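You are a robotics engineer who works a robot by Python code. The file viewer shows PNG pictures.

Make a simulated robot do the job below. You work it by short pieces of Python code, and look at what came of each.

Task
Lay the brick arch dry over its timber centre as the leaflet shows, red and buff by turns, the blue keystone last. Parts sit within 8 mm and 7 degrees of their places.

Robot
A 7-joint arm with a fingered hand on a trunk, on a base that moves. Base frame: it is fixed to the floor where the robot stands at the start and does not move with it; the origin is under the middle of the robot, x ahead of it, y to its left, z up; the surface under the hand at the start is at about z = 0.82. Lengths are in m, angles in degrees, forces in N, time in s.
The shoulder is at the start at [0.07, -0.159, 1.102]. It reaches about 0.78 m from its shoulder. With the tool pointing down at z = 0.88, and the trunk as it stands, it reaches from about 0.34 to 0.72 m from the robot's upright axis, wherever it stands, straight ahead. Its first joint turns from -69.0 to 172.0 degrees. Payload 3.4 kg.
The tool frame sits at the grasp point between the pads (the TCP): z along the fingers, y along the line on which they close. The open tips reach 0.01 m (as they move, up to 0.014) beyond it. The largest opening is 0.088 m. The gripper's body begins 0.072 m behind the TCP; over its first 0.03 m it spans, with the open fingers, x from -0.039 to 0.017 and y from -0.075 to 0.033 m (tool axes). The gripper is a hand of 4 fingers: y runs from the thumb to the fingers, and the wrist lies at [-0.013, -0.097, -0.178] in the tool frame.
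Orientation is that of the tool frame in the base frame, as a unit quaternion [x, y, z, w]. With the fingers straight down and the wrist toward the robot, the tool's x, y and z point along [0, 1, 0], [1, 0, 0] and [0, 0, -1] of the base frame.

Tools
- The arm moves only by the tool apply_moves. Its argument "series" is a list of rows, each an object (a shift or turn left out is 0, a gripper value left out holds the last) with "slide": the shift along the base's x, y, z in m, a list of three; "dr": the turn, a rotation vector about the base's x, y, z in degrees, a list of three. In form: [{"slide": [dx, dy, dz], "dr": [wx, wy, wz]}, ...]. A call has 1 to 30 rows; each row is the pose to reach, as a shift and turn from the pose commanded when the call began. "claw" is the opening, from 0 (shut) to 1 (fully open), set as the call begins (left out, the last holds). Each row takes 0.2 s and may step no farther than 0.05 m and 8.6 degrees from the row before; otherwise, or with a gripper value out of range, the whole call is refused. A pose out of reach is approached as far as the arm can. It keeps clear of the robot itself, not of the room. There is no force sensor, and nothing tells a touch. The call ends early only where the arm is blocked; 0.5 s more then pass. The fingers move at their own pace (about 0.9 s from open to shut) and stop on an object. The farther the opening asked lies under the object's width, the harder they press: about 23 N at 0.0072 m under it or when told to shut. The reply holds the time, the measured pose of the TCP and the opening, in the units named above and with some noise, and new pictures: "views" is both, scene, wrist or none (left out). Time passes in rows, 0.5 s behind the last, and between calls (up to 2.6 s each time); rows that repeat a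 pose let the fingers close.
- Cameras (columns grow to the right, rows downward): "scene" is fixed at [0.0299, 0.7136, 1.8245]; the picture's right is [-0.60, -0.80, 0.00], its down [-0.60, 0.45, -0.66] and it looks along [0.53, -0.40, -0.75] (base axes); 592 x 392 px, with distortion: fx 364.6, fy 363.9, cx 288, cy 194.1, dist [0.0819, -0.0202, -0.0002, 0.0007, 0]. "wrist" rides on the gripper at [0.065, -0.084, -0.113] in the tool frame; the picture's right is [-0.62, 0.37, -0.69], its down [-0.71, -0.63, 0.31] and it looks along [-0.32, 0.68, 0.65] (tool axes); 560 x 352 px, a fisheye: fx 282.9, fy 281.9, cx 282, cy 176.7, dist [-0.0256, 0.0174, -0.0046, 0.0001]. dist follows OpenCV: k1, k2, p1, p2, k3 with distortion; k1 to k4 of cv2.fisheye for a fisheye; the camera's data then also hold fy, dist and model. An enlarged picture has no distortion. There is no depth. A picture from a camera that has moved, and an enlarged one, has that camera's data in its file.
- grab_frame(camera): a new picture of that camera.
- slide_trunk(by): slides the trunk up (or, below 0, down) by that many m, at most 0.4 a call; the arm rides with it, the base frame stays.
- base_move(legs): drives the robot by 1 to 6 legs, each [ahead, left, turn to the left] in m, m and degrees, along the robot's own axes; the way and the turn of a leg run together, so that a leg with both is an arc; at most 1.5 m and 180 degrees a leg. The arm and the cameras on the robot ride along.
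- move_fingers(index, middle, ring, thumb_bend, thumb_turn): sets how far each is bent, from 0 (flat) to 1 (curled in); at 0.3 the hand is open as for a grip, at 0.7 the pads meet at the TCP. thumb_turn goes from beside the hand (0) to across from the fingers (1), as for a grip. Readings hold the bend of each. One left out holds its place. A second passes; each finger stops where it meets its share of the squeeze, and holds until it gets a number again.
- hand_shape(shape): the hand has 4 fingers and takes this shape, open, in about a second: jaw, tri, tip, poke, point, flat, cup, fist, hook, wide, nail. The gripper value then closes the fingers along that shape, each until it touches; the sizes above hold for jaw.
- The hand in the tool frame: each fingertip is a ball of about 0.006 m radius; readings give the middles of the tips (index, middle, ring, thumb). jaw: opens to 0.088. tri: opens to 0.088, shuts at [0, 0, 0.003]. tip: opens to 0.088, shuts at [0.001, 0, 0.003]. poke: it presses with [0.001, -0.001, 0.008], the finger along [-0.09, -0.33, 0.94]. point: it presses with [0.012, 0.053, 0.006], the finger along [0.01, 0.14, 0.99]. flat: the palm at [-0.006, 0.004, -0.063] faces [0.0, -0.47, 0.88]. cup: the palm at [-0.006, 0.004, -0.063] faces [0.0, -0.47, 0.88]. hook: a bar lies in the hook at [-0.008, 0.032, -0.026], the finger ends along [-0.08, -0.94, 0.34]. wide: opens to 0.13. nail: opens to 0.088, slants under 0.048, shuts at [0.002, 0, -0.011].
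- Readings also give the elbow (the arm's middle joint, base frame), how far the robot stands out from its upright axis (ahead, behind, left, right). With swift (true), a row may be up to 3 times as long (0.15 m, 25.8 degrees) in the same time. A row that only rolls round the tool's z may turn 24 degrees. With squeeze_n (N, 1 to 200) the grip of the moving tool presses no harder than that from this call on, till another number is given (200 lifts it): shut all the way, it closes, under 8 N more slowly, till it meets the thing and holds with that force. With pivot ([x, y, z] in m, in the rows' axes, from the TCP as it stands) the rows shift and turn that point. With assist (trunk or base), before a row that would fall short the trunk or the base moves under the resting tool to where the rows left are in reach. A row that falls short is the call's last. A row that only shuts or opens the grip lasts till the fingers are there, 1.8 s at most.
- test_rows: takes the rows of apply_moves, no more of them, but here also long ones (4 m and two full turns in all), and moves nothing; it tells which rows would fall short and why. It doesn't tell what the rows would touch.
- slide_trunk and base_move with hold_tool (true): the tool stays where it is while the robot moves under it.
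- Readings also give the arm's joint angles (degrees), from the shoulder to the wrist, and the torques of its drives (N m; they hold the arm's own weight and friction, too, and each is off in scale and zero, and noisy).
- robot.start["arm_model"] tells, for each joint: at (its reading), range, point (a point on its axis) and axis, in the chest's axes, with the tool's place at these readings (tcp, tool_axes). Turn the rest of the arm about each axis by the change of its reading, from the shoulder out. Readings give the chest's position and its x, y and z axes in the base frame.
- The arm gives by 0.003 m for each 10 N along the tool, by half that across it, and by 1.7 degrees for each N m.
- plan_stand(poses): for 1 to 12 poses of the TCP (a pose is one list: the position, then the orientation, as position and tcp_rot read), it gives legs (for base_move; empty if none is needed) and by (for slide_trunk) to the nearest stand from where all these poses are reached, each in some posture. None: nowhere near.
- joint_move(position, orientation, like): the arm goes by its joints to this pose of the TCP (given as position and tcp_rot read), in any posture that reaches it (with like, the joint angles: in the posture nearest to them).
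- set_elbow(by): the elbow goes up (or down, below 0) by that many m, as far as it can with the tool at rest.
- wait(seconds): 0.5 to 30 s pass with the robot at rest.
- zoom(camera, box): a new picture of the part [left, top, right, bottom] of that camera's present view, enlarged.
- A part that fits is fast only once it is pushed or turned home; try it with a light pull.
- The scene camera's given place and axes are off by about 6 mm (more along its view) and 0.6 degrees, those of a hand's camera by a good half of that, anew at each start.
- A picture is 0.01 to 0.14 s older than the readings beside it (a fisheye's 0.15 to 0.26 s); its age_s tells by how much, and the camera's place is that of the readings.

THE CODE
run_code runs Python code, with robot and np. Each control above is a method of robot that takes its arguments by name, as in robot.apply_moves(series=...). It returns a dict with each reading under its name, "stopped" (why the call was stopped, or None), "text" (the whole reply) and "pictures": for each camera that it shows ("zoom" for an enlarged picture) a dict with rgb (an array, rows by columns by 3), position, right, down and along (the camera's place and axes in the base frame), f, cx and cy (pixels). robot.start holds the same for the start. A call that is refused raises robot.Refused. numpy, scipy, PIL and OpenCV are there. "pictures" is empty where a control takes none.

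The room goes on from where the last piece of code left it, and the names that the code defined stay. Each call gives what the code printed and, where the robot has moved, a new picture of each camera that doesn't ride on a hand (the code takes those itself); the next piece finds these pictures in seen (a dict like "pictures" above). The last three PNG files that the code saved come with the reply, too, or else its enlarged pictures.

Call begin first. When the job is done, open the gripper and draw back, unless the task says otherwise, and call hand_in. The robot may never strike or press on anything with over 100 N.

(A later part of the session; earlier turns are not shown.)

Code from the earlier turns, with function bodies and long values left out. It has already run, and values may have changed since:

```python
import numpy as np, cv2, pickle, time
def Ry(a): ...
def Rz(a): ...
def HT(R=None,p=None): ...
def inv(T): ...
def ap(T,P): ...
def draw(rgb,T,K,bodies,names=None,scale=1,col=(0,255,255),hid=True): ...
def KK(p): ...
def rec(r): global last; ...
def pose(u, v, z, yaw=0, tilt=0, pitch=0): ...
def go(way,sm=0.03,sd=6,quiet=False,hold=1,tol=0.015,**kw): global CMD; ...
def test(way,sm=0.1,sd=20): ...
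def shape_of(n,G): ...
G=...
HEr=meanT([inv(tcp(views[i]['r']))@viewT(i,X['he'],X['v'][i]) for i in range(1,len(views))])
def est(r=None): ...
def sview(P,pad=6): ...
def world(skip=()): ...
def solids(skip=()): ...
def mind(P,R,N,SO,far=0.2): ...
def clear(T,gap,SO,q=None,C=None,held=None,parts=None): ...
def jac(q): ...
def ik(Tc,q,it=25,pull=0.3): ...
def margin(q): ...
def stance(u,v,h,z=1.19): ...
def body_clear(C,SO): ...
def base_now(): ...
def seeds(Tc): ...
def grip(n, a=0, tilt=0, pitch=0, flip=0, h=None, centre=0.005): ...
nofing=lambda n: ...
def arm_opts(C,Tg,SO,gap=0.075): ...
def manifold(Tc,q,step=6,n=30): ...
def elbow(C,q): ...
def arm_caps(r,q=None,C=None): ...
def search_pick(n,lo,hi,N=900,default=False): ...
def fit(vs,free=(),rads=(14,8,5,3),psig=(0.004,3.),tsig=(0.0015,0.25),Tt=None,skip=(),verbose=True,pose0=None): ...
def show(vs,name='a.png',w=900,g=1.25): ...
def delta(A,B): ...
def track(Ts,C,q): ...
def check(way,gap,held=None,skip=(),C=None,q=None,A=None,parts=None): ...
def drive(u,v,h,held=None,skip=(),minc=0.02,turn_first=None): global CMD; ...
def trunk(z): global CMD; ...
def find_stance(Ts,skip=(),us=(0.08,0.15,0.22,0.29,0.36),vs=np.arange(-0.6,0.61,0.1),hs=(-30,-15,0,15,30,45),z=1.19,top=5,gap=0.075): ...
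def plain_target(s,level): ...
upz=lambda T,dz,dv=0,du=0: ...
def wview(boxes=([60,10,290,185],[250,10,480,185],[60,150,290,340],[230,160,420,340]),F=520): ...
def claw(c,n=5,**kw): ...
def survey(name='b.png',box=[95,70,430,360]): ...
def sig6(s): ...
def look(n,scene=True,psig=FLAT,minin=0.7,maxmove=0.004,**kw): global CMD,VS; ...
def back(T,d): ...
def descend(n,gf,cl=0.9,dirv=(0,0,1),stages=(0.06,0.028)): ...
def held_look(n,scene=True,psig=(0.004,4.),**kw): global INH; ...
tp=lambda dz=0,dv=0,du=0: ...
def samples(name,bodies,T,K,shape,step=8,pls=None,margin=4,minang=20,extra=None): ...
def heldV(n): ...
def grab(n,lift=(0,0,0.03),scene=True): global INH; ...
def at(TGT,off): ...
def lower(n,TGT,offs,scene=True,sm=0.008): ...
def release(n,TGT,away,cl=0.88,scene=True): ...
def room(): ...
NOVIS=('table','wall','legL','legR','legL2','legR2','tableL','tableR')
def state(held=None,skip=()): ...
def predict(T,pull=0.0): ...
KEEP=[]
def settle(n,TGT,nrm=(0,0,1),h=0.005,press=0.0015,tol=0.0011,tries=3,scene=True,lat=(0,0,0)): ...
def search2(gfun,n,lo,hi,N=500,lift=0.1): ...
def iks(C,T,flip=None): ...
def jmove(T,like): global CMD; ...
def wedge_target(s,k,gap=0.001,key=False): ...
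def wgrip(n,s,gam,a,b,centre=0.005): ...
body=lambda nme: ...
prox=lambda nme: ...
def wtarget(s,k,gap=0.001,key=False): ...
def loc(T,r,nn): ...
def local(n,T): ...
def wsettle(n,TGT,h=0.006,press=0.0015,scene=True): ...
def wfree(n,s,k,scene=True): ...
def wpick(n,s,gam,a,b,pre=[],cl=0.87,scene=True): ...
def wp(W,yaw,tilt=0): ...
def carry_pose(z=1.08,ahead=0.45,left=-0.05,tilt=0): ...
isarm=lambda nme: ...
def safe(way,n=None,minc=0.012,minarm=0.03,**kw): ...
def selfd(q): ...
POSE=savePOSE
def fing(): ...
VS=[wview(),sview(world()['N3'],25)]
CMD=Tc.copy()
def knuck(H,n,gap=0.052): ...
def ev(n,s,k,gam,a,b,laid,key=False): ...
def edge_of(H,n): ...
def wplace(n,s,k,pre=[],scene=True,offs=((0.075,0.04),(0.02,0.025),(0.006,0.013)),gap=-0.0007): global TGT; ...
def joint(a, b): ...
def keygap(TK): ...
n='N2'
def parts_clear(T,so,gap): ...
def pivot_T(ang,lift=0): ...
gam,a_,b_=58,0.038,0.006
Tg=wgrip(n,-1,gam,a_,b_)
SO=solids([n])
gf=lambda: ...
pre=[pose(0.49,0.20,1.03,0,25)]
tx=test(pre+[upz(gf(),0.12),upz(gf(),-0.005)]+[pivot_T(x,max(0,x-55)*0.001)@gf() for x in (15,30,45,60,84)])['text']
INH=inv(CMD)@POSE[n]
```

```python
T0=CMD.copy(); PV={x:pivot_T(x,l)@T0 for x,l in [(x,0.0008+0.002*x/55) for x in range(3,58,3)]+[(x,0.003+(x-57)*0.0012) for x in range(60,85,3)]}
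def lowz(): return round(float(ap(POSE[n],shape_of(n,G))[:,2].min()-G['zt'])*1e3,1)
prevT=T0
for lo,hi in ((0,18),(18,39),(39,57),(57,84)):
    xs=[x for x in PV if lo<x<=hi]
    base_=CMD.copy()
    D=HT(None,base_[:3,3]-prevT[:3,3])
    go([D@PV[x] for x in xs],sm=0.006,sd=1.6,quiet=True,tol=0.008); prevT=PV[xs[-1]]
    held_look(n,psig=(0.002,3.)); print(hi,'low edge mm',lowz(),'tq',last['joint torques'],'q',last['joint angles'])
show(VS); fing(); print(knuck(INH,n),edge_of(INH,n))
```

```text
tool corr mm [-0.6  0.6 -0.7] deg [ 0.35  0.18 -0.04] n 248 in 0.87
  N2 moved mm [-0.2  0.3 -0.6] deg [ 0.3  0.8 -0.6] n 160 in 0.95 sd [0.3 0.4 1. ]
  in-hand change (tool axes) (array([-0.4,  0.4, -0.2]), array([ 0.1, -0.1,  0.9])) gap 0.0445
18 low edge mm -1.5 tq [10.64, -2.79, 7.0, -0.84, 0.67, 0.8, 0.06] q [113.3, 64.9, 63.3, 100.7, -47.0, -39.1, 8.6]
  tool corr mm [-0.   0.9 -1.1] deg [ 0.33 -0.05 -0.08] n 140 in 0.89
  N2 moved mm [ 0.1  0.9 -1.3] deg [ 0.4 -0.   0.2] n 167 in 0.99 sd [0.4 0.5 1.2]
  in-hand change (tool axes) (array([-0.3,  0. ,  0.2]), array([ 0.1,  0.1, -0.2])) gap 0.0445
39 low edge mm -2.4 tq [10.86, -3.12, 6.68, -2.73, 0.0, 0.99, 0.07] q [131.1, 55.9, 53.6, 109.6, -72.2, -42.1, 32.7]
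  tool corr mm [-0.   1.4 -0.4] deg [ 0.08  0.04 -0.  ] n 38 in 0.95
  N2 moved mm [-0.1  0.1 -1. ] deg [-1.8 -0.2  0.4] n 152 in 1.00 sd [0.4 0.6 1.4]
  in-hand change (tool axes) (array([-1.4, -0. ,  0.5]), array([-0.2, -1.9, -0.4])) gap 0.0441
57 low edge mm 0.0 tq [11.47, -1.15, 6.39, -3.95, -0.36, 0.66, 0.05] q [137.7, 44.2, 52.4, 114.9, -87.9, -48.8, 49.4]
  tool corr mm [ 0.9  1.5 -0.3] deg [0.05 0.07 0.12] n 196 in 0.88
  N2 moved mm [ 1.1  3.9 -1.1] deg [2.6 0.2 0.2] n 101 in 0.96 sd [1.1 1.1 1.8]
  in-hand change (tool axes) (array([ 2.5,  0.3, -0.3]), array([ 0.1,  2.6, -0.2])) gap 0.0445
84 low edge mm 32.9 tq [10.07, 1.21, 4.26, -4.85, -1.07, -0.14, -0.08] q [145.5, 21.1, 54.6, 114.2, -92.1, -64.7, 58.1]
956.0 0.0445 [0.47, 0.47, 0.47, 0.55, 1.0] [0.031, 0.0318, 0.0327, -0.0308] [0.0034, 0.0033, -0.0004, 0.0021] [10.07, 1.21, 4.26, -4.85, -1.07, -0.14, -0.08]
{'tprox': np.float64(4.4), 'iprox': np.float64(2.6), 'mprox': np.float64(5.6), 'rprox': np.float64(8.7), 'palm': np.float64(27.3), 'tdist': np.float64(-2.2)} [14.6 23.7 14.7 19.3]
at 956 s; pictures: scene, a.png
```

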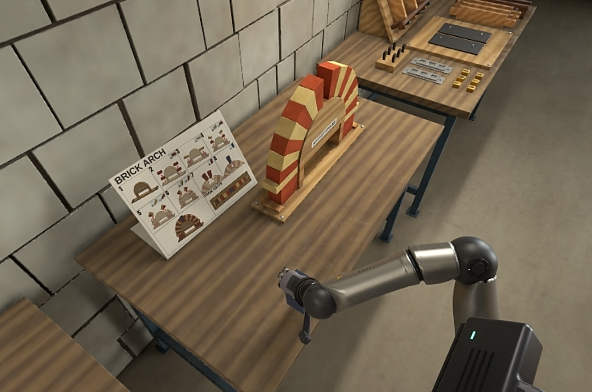

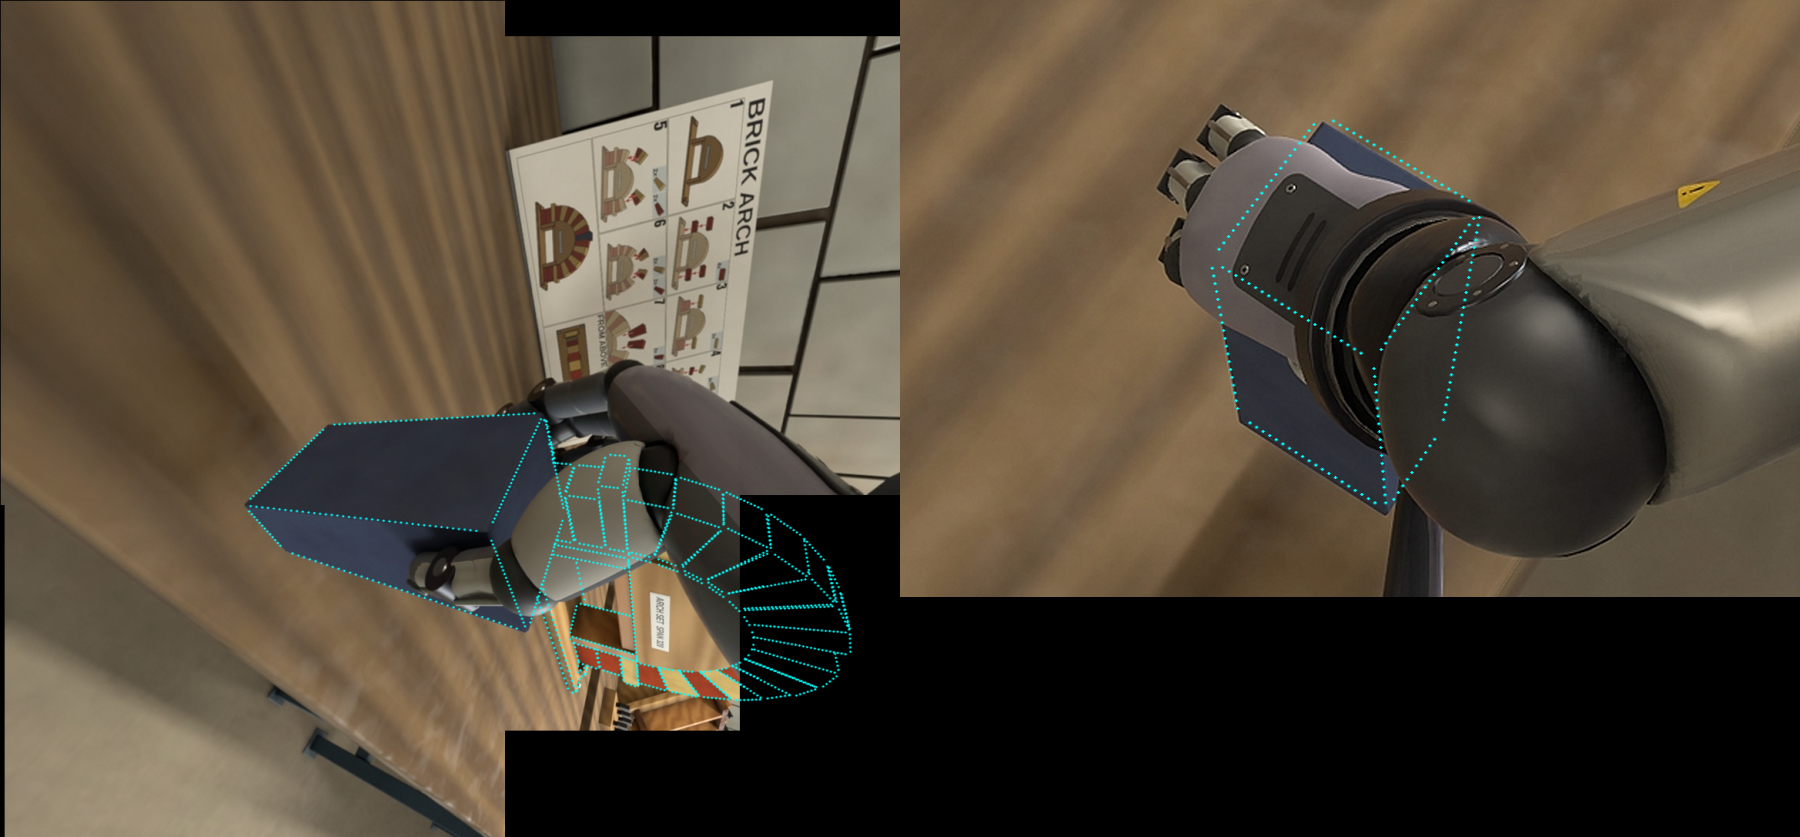

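```python
trunk(1.2)
b=base_now(); p=np.array([b[0],b[1],0])+Rz(b[2])@[0.43,-0.03,0]
T=CMD.copy(); T[:3,3]=[p[0],p[1],1.20]
safe([T],n,sm=0.02)
drive(0.05,0.06,-28,heldV(n),[n])
drive(0.235,0.05,-28,heldV(n),[n])
TGT=wedge_target(-1,7,-0.0012,True)
TGT=TGT@HT(Ry(-1.6))
print(keygap(TGT))
TGT2=wedge_target(-1,7,-0.0012,True)@HT(Ry(1.6)); print(keygap(TGT2))
way=[at(TGT,[-0.12,0,0.125]),at(TGT,[0,0,0.125]),at(TGT,[0,0,-0.008])]
print(test(way)['text'])
safe(way[:1],n,sm=0.02); held_look(n); print(local(n,TGT)); show(VS); state(skip=[n])
```

```text
path min (0.2, '', '') arm (0.2, '', '') q [154.7, 25.4, 60.2, 119.9, -82.7, -70.7, 55.7]
base [  0.0501   0.0485 -28.1   ] sweep (0.1009, 'base', 'legL')
base [  0.2287   0.0533 -28.2   ] sweep (0.0842, 'iprox', 'N3')
{'N5': array([1.7, 1.8, 2.6, 2.7]), 'N7': array([1.9, 2. , 3.7, 3.8])}
{'N5': array([0.1, 1. , 3.3, 4.3]), 'N7': array([0.5, 2.3, 3.5, 5.3])}
every row is in reach
fingertips at the last pose, as now bent (base frame): [[0.828, 0.024, 1.199], [0.833, 0.012, 1.205], [0.836, 0.002, 1.214], [0.77, 0.003, 1.201]]
 path min (0.0684, 'held', 'N5') arm (0.2, '', '') q [153.7, 27.4, 62.9, 89.7, -74.3, -75.7, 19.7]
  tool corr mm [ 1.4 -0.8 -1.9] deg [ 0.12  0.2  -0.03] n 777 in 0.89
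  N2 moved mm [ 0.9 -0.2  1.3] deg [ 2.3  0.8 -0.4] n 151 in 0.91 sd [0.4 0.7 0.7]
  in-hand change (tool axes) (array([-1. , -0.4, -3.1]), array([0.8, 2.2, 0. ])) gap 0.0443
('u,rad,tan mm', array([117.9, 123.8,  -4.2]), 'deg', array([-2.3, -0.5,  0.8]))
  tcp [ 0.6415 -0.2459  1.3348] elbow [ 0.2819 -0.2782  1.4272] chest z 1.2 arm (0.2, '', '') hand (0.182, 'palm', 'N5') q [153.7, 27.4, 62.9, 89.7, -74.3, -75.7, 19.7]
at 968 s; pictures: scene, a.png
```

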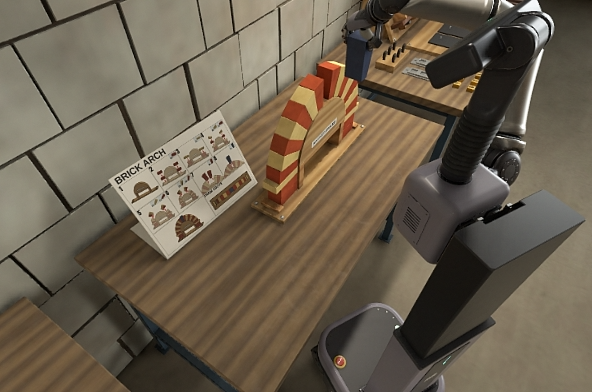

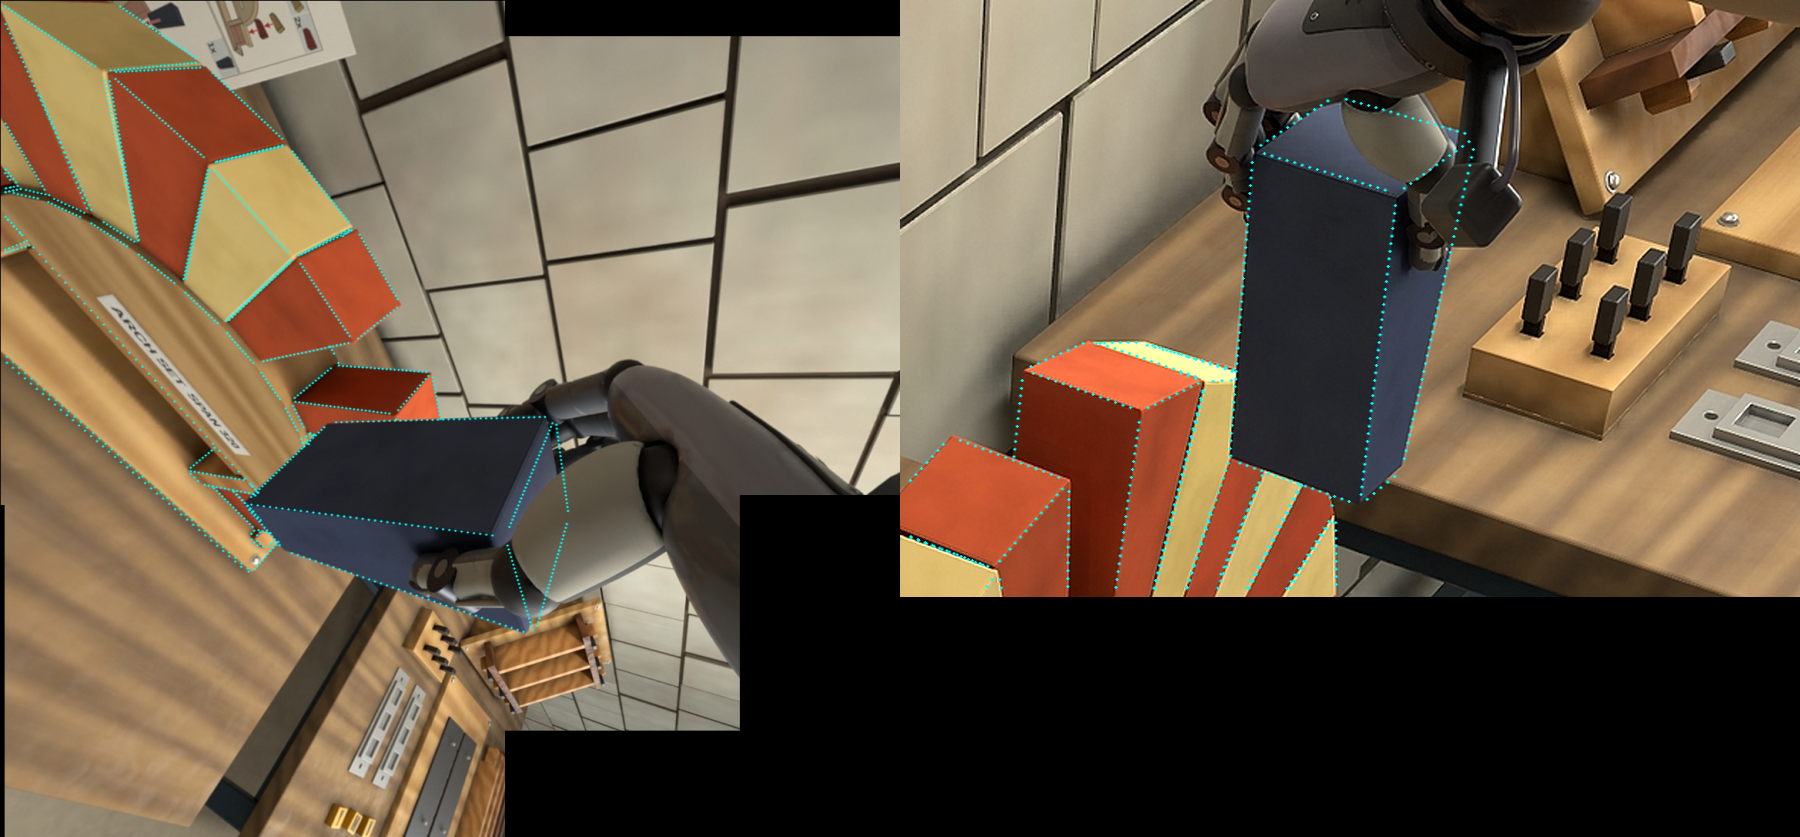

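```python
Hs=[inv(T)@Ps[nn] for vs,Ps,nn,T in KEEP[-7:]]
for H in Hs: print(delta(H,Hs[1]))
Hprev=Hs[-2]
POSE[n]=CMD@Hprev
Tc,Pc,info=fit(VS[:1],[n],psig=(0.002,1.5),held=n,rads=(8,6,4,3)); print('wrist only',delta(inv(Tc)@Pc[n],Hprev),local(n,TGT))
Tc2,Pc2,info=fit(VS,[n],psig=(0.002,1.5),held=n,rads=(8,6,4,3)); print('both',delta(inv(Tc2)@Pc2[n],Hprev))
POSE[n]=Pc[n]; VS[0]['T']=Tc@HEr
B={k:v for k,v in world().items() if k not in NOVIS}
p=VS[0]; im=draw(np.clip(p['rgb']*1.9,0,255).astype(np.uint8),p['T'],KK(p),B,[n,'N5','N7'],scale=2)
h,w=im.shape[:2]; print(im.shape)
from PIL import Image
Image.fromarray(im[int(h*0.33):int(h*0.82),int(w*0.22):int(w*0.7)]).save('b.png')
p=VS[1]; im=draw(np.clip(p['rgb']*1.6,0,255).astype(np.uint8),p['T'],KK(p),B,[n,'N5','N7'],scale=2.2); Image.fromarray(im).save('c.png')
```

```text
(array([-0.6, -0.2,  0.6]), array([ 0. , -0. , -0.2]))
(array([0., 0., 0.]), array([0., 0., 0.]))
(array([-0.4,  0.4, -0.2]), array([ 0.1, -0.1,  0.9]))
(array([-0.6,  0.4,  0. ]), array([ 0.2, -0.1,  0.6]))
(array([-2. ,  0.4,  0.6]), array([-0. , -1.9,  0.2]))
(array([0.5, 0.6, 0.2]), array([0.1, 0.7, 0. ]))
(array([-0.5,  0.3, -2.8]), array([0.8, 2.8, 0.1]))
  tool corr mm [ 1.3 -0.6 -2.1] deg [ 0.11  0.17 -0.08] n 770 in 0.87
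  N2 moved mm [ 0.2 -0.4 -1.6] deg [ 0.4 -0.3 -0.1] n 93 in 0.97 sd [0.6 0.7 1.3]
wrist only (array([0.2, 0.3, 1.4]), array([-0.2,  0.4,  0.2])) ('u,rad,tan mm', array([117.6, 120.6,  -4.7]), 'deg', array([-0.1, -0.2,  0.1]))
  tool corr mm [ 1.2 -0.7 -2. ] deg [ 0.12  0.16 -0.07] n 772 in 0.87
  N2 moved mm [-0.  -0.4 -1.3] deg [ 0.4 -0.3 -0. ] n 146 in 0.97 sd [0.4 0.6 0.9]
both (array([0.1, 0.2, 1.3]), array([-0.2,  0.4,  0.1]))
(2174, 2338, 3)
at 968 s; pictures: b.png, c.png
```

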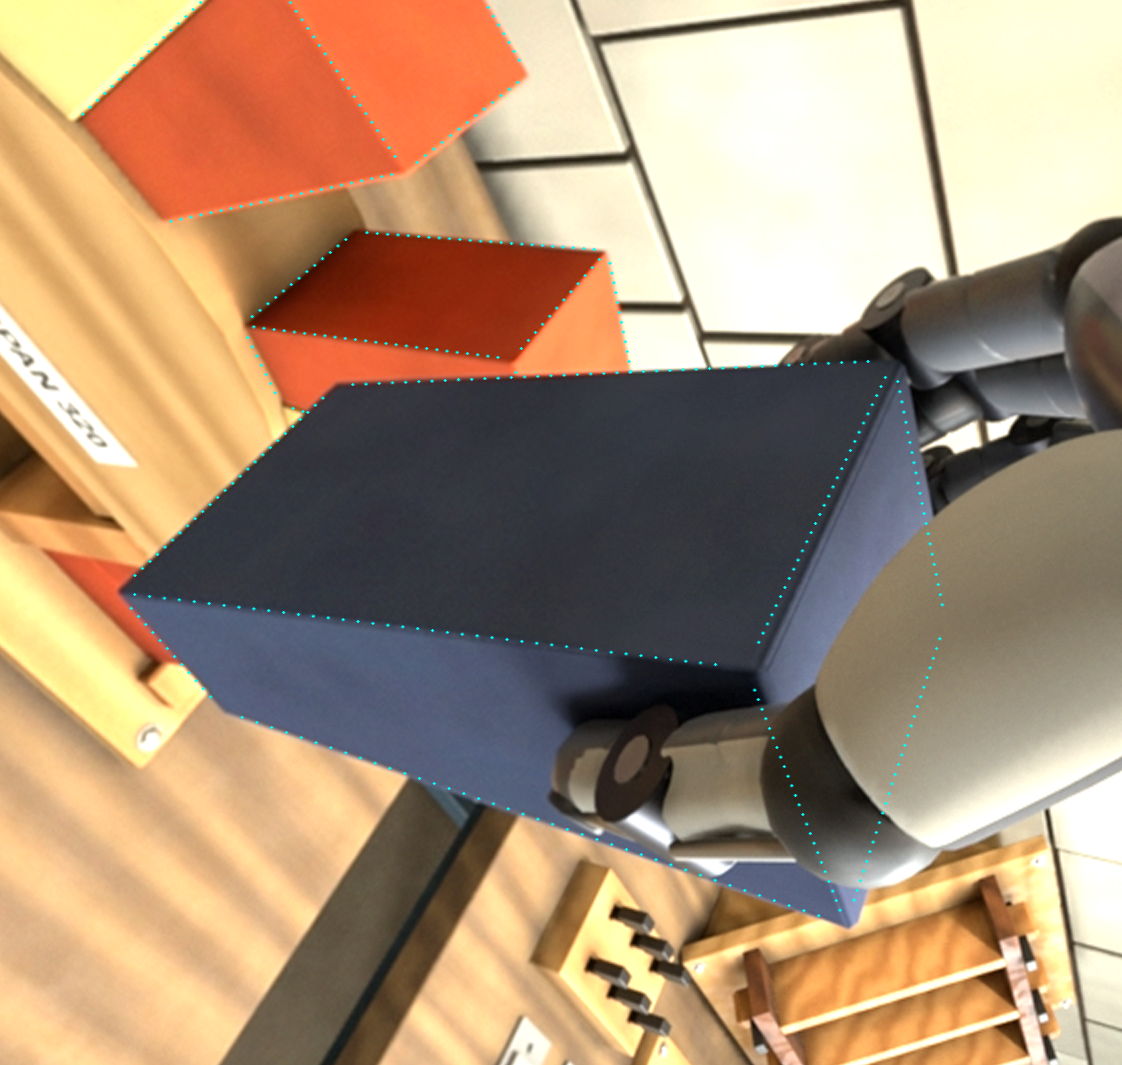

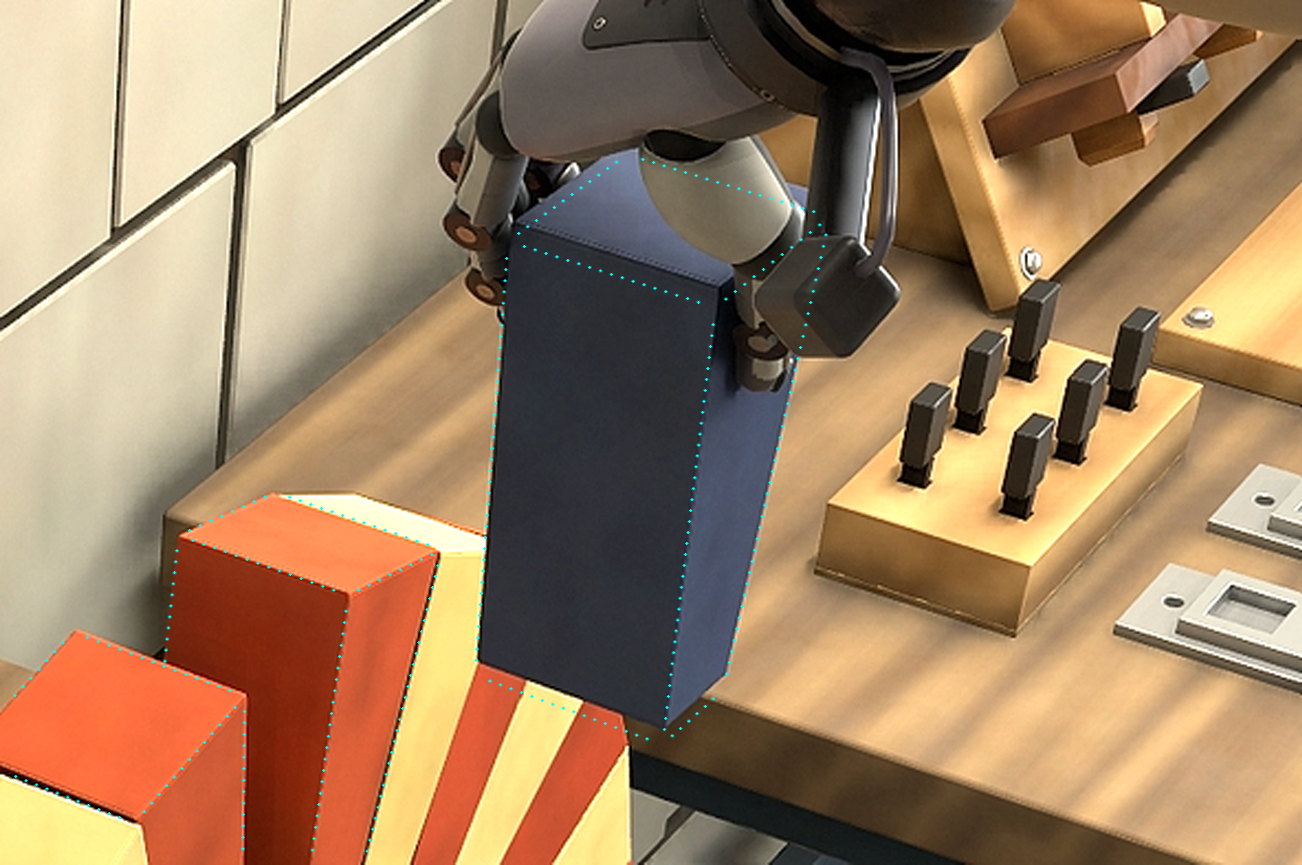

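```python
rec(robot.wait(seconds=1.0))
INH=Hprev.copy()
POSE[n]=est()@INH
VS=[wview(),sview(world()[n],12)]
Tc,Pc,info=fit(VS[:1],[n],psig=(0.0005,0.5),held=n,rads=(12,8,6,4,3)); print('wrist only',delta(inv(Tc)@Pc[n],Hprev)); Pw=Pc[n]
Tc2,Pc2,info=fit(VS,[n],psig=(0.0005,0.5),held=n,rads=(16,10,6,4,3)); print('both',delta(inv(Tc2)@Pc2[n],Hprev),delta(Pc2[n],Pw))
POSE[n]=Pc2[n]
B={k:v for k,v in world().items() if k not in NOVIS}
p=VS[0]; im=draw(np.clip(p['rgb']*1.9,0,255).astype(np.uint8),p['T'],KK(p),B,[n,'N5','N7','N3','centre'],scale=2)
h,w=im.shape[:2]
Image.fromarray(im[int(h*0.2):int(h*0.82),int(w*0.1):int(w*0.7)]).save('b.png')
p=VS[1]; im=draw(np.clip(p['rgb']*1.6,0,255).astype(np.uint8),p['T'],KK(p),B,[n,'N5','N7'],scale=2.2); Image.fromarray(im).save('c.png')
```

```text
tool corr mm [ 1.9 -1.8  0.5] deg [ 0.04  0.18 -0.01] n 772 in 0.87
  N2 moved mm [ 1.8 -1.4  0.2] deg [ 0.7 -0.2 -0.4] n 94 in 0.97 sd [0.5 0.4 0.5]
wrist only (array([0.4, 0.1, 0.1]), array([-0.1,  0.6,  0.5]))
  tool corr mm [ 1.6 -1.8  0.6] deg [ 0.05  0.15 -0.02] n 773 in 0.87
  N2 moved mm [ 1.6 -1.5  0.3] deg [ 0.7 -0.2 -0.3] n 153 in 0.97 sd [0.3 0.4 0.4]
both (array([0.4, 0.1, 0.1]), array([-0.2,  0.7,  0.5])) (array([-0.2, -0. ,  0.1]), array([ 0. , -0.1,  0. ]))
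at 969 s; pictures: scene, b.png, c.png
```

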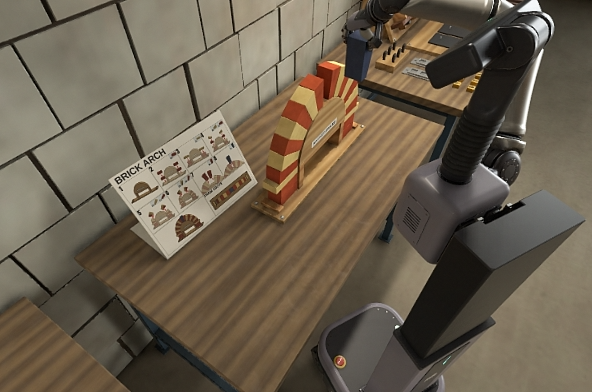

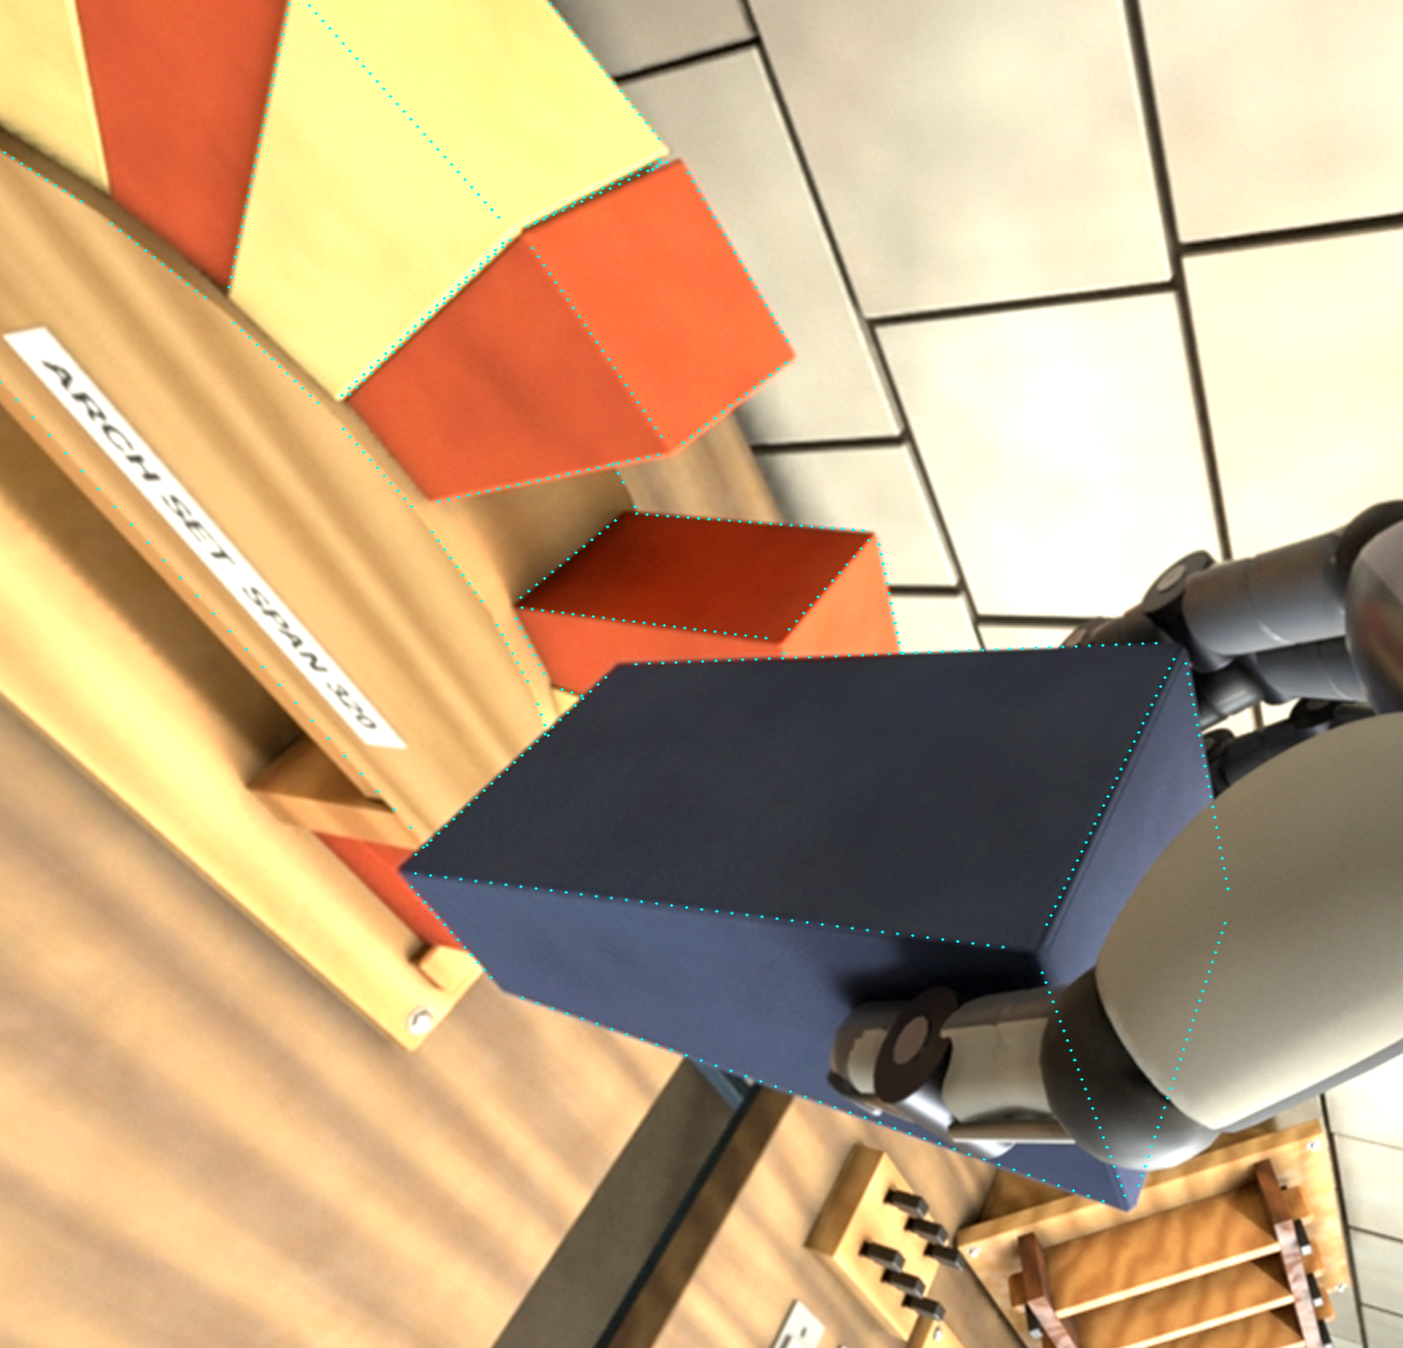

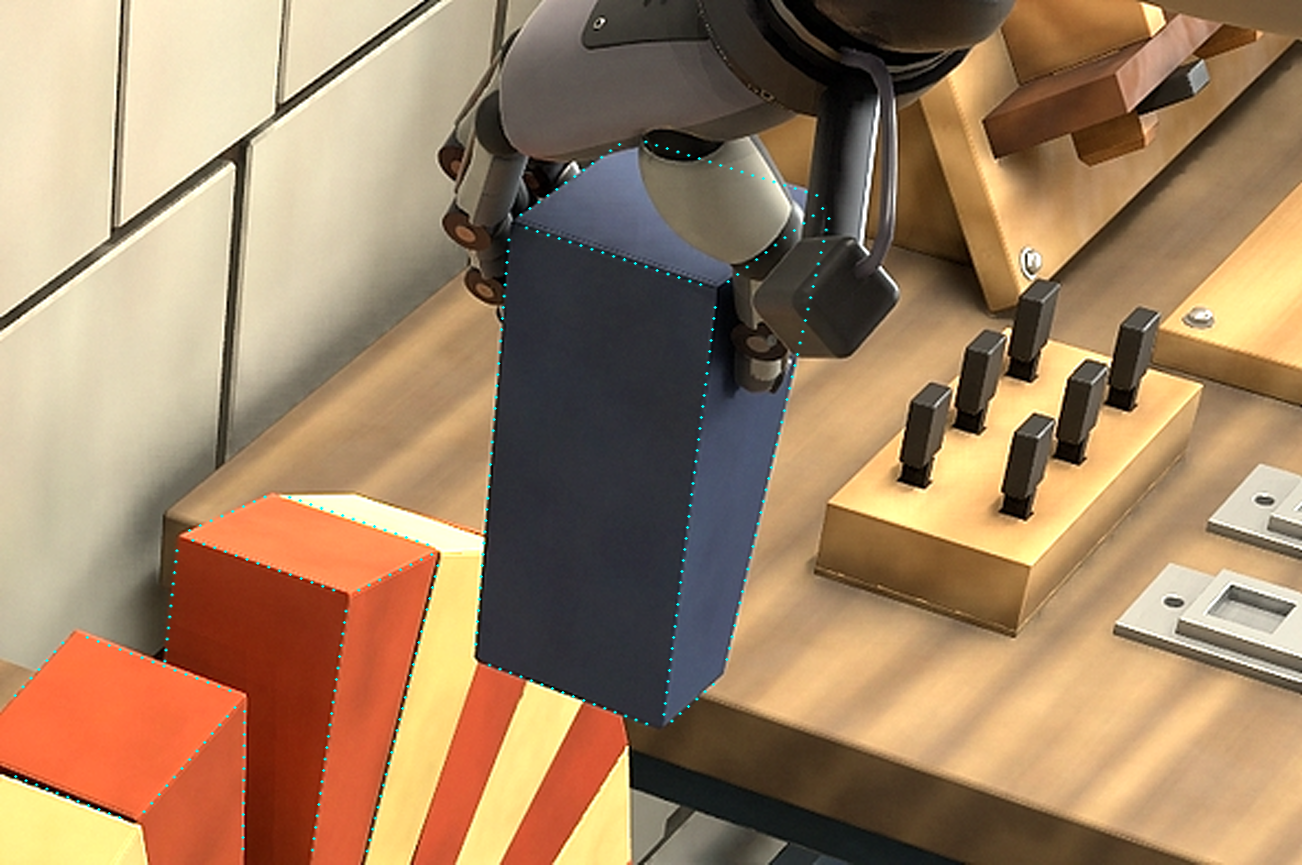

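```python
INH=inv(Tc2)@Pc2[n]; CMD=Tc2.copy()
def klook(psig=(0.0005,0.5)):
    rec(robot.wait(seconds=0.5))
    held_look(n,psig=psig,rads=(16,10,6,4,3),verbose=False)
    print('   ',local(n,TGT),keygap(POSE[n]),'tq',last['joint torques'][:5])
safe([at(TGT,[0,0,0.125])],n,minc=0.012,sm=0.015); klook()
for h in (0.095,0.06,0.035):
    go(at(TGT,[0,0,h]),sm=0.008,quiet=True,tol=0.007); print(h); klook()
    assert min(v.min() for v in keygap(POSE[n]).values())>1.0
show(VS); state(skip=[n])
```

```text
path min (0.0243, 'held', 'N7') arm (0.2, '', '') q [138.5, 5.3, 63.2, 51.7, -72.6, -74.9, 5.7]
  in-hand change (tool axes) (array([ 0.6, -0.1,  0.2]), array([-0. ,  0.5,  0.2])) gap 0.0443
    ('u,rad,tan mm', array([  0.1, 125.8,   0.3]), 'deg', array([-0.6, -0.1,  0.3])) {'N5': array([14.9, 14.9, 17.1, 17.1]), 'N7': array([12.7, 13. , 15.8, 16.1])} tq [13.65, 2.86, 3.38, -4.88, -0.78]
0.095
  in-hand change (tool axes) (array([ 0.4,  0.4, -0.2]), array([0.2, 0.4, 0.8])) gap 0.0443
    ('u,rad,tan mm', array([-0.1, 94.1,  1. ]), 'deg', array([-0.8, -0.4, -0.1])) {'N5': array([10.3, 10.6, 12.9, 13.1]), 'N7': array([10.3, 10.8, 13.8, 14.2])} tq [13.43, 2.46, 3.79, -5.36, -0.88]
0.06
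  in-hand change (tool axes) (array([-0.4, -0.9,  0.2]), array([ 0.2, -0.3, -1.2])) gap 0.0443
    ('u,rad,tan mm', array([ 1.5, 60.9, -0.9]), 'deg', array([0.4, 0.6, 0.7])) {'N5': array([ 9.4,  9.4, 10.1, 10.2]), 'N7': array([6.8, 7.3, 7.7, 8.2])} tq [13.43, 2.1, 4.36, -5.8, -0.91]
0.035
  in-hand change (tool axes) (array([-0.1,  0.5, -0.3]), array([-0. , -0.2,  0.4])) gap 0.0446
    ('u,rad,tan mm', array([-1.2, 34.8,  0.3]), 'deg', array([ 0.3, -0.3, -0. ])) {'N5': array([5.5, 5.6, 5.8, 5.9]), 'N7': array([5.6, 5.9, 6.8, 7.1])} tq [13.77, 1.6, 4.39, -5.88, -0.92]
  tcp [ 0.7599 -0.2448  1.2477] elbow [ 0.3827 -0.2501  1.3947] chest z 1.201 arm (0.1749, 'fore', 'N5') hand (0.0812, 'palm', 'N5') q [137.0, 11.9, 58.3, 73.6, -80.8, -64.0, 21.7]
at 978 s; pictures: scene, a.png
```

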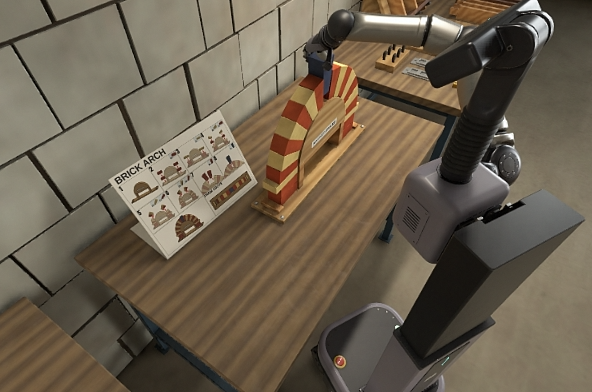

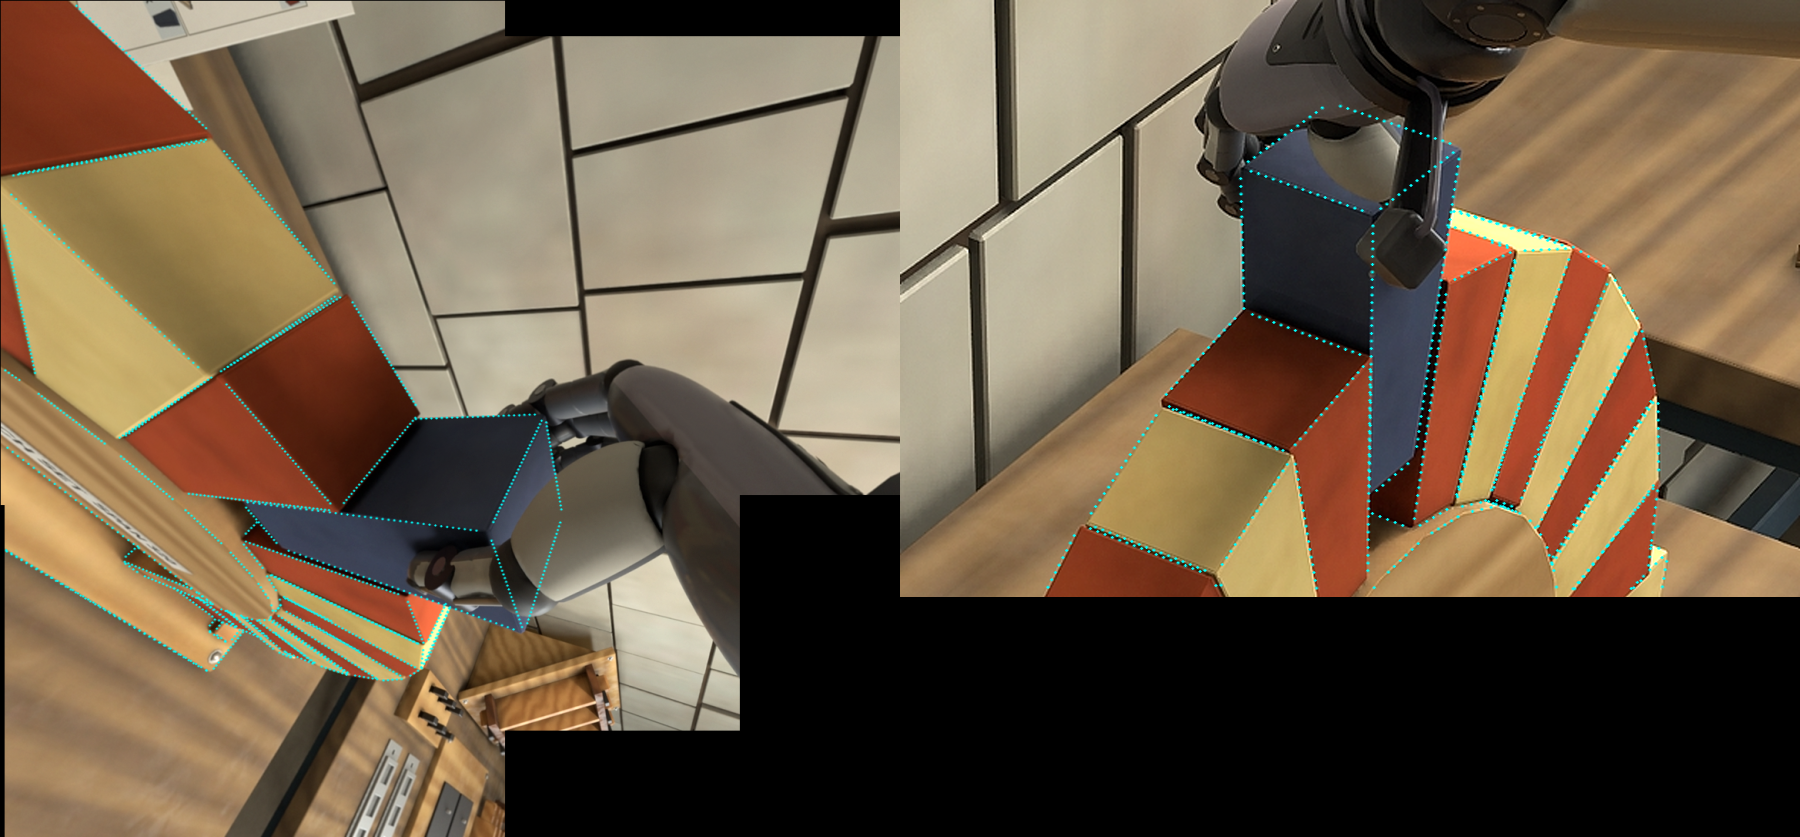

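```python
for h in (0.020,0.010,0.004):
    go(at(TGT,[0,0,h]),sm=0.004,quiet=True,tol=0.007); print(h); klook()
    assert min(v.min() for v in keygap(POSE[n]).values())>-0.5
e=POSE[n][:3,3]-TGT[:3,3]
go(HT(None,[-0.5*e[0],-0.5*e[1],-e[2]-0.0008])@CMD,sm=0.002,quiet=True,tol=0.007); klook(psig=(0.001,0.7))
show(VS); state(skip=[n])
```

```text
0.02
  in-hand change (tool axes) (array([ 0.2,  0.3, -0.1]), array([0.1, 0.1, 0.5])) gap 0.0446
    ('u,rad,tan mm', array([ 1.4, 20.5,  1.1]), 'deg', array([ 0.2, -0.7, -0.2])) {'N5': array([2.9, 3.4, 3.5, 4. ]), 'N7': array([4.7, 5.4, 6.1, 6.9])} tq [13.36, 1.69, 4.72, -5.76, -0.93]
0.01
  in-hand change (tool axes) (array([-0.2, -0.1, -0.1]), array([-0. , -0.1,  0. ])) gap 0.0446
    ('u,rad,tan mm', array([-0.4,  8.3, -0.8]), 'deg', array([-0. ,  0.2, -0.1])) {'N5': array([3.3, 3.6, 4.2, 4.5]), 'N7': array([1.8, 2. , 3.7, 3.8])} tq [13.56, 1.54, 4.69, -5.64, -0.94]
0.004
  in-hand change (tool axes) (array([ 0. , -0.1, -0. ]), array([-0.2,  0.1, -0.4])) gap 0.0446
    ('u,rad,tan mm', array([-0.5,  4. , -0.9]), 'deg', array([-0.1,  0.6, -0.1])) {'N5': array([2.6, 3.3, 3.7, 4.4]), 'N7': array([1.1, 1.6, 3.1, 3.6])} tq [13.71, 1.67, 4.56, -5.5, -0.93]
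  in-hand change (tool axes) (array([-1.1,  0.3, -0.3]), array([-0.4, -0.2, -0.3])) gap 0.0446
    ('u,rad,tan mm', array([0.1, 2. , 0.2]), 'deg', array([ 0.2,  1.1, -0.4])) {'N5': array([1.4, 1.8, 2.5, 3. ]), 'N7': array([2.1, 3.1, 3.4, 4.4])} tq [12.07, 1.22, 4.21, -4.75, -0.5]
  tcp [ 0.7588 -0.2433  1.2145] elbow [ 0.3829 -0.2592  1.3864] chest z 1.2 arm (0.1452, 'fore', 'N5') hand (0.0491, 'palm', 'N5') q [135.4, 13.8, 57.4, 79.2, -84.7, -61.0, 26.0]
at 984 s; pictures: scene, a.png
```

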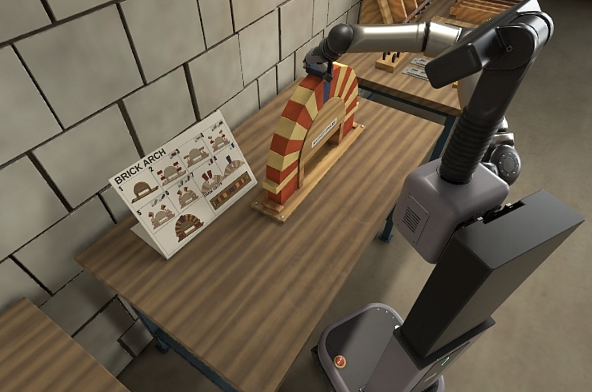

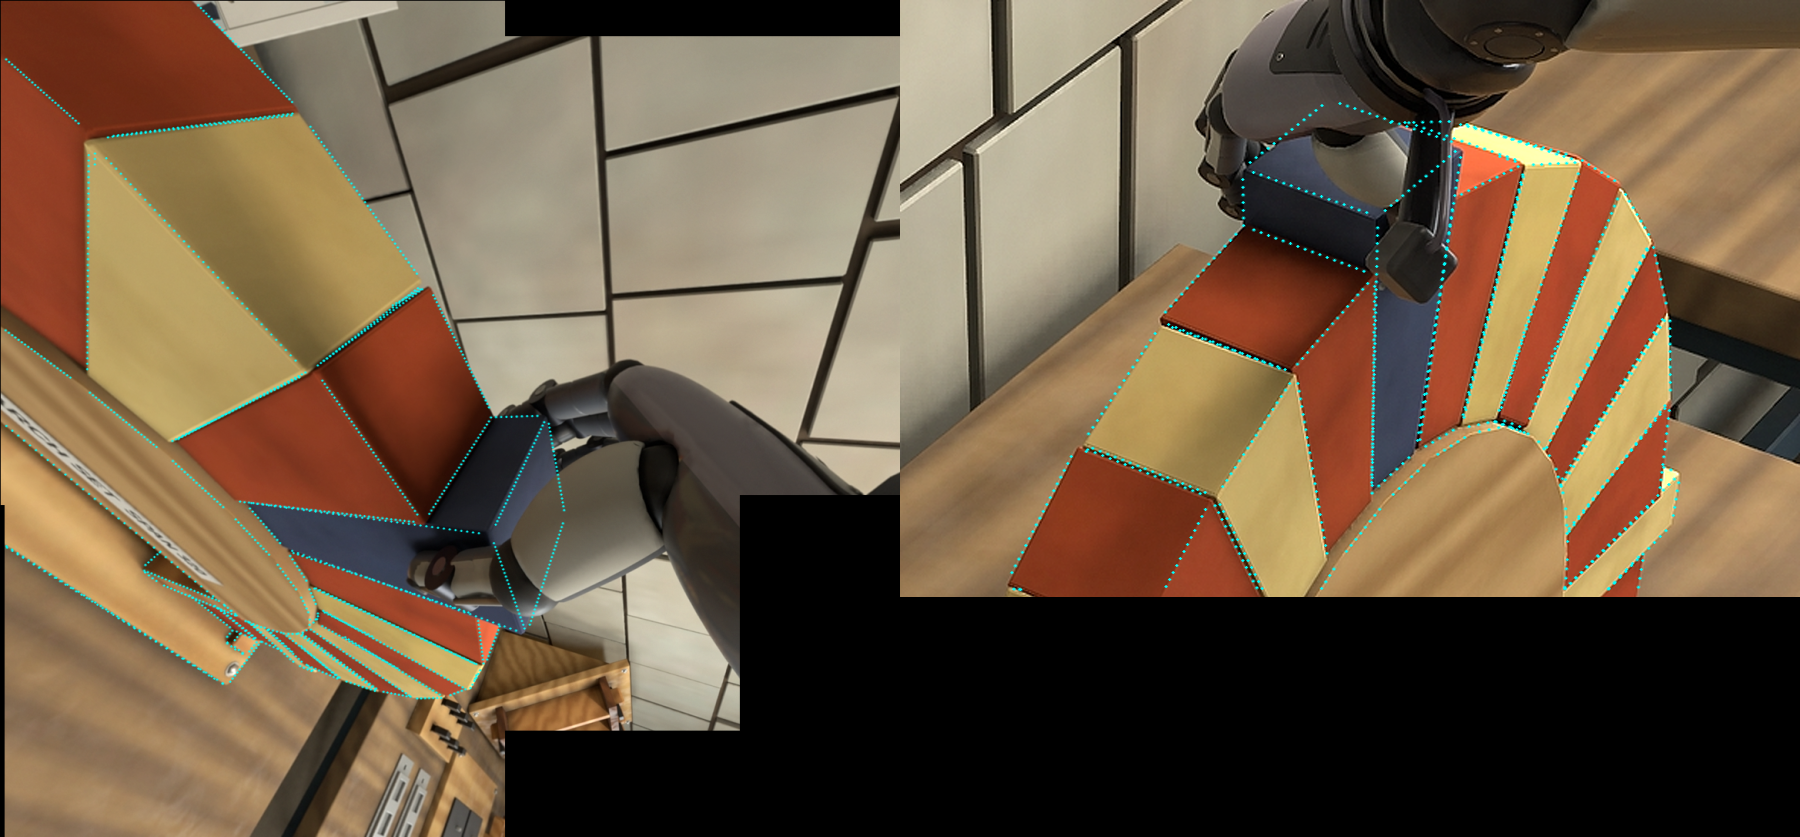

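```python
c=check([back(CMD,0.055)],0.077,skip=[n]); print(c)
assert c[0][0][0]>0.006
claw(0.88,5); go(back(CMD,0.055),sm=0.01,quiet=True,tol=0.012)
rec(robot.wait(seconds=0.5))
look(n,True,psig=(0.003,2.),maxmove=0.008,rads=(16,10,6,4,3))
print('PLACED',local(n,wedge_target(-1,7,0,True)),keygap(POSE[n])); show(VS); state()
```

```text
[((0.0148, 'itip', 'N5'), 36, np.float64(0.0))]
  tool corr mm [ 1.9 -2.4 -0.3] deg [0.05 0.26 0.03] n 943 in 0.92
  N2 moved mm [-0.   1.   0.3] deg [-0.7 -0.1  1.1] n 130 in 0.98 sd [0.4 0.8 0.6]
PLACED ('u,rad,tan mm', array([0.1, 1. , 1.2]), 'deg', array([ 0.9,  0.6, -0.5])) {'N5': array([-0.4,  0.6,  1.9,  2.8]), 'N7': array([3.2, 3.3, 5.3, 5.4])}
  tcp [ 0.7595 -0.2166  1.2622] elbow [ 0.3849 -0.2337  1.3994] chest z 1.2 arm (0.1776, 'fore', 'N2') hand (0.0821, 'palm', 'N2') q [138.1, 9.2, 60.3, 71.8, -78.9, -66.1, 21.3]
at 990 s; pictures: scene, a.png
```

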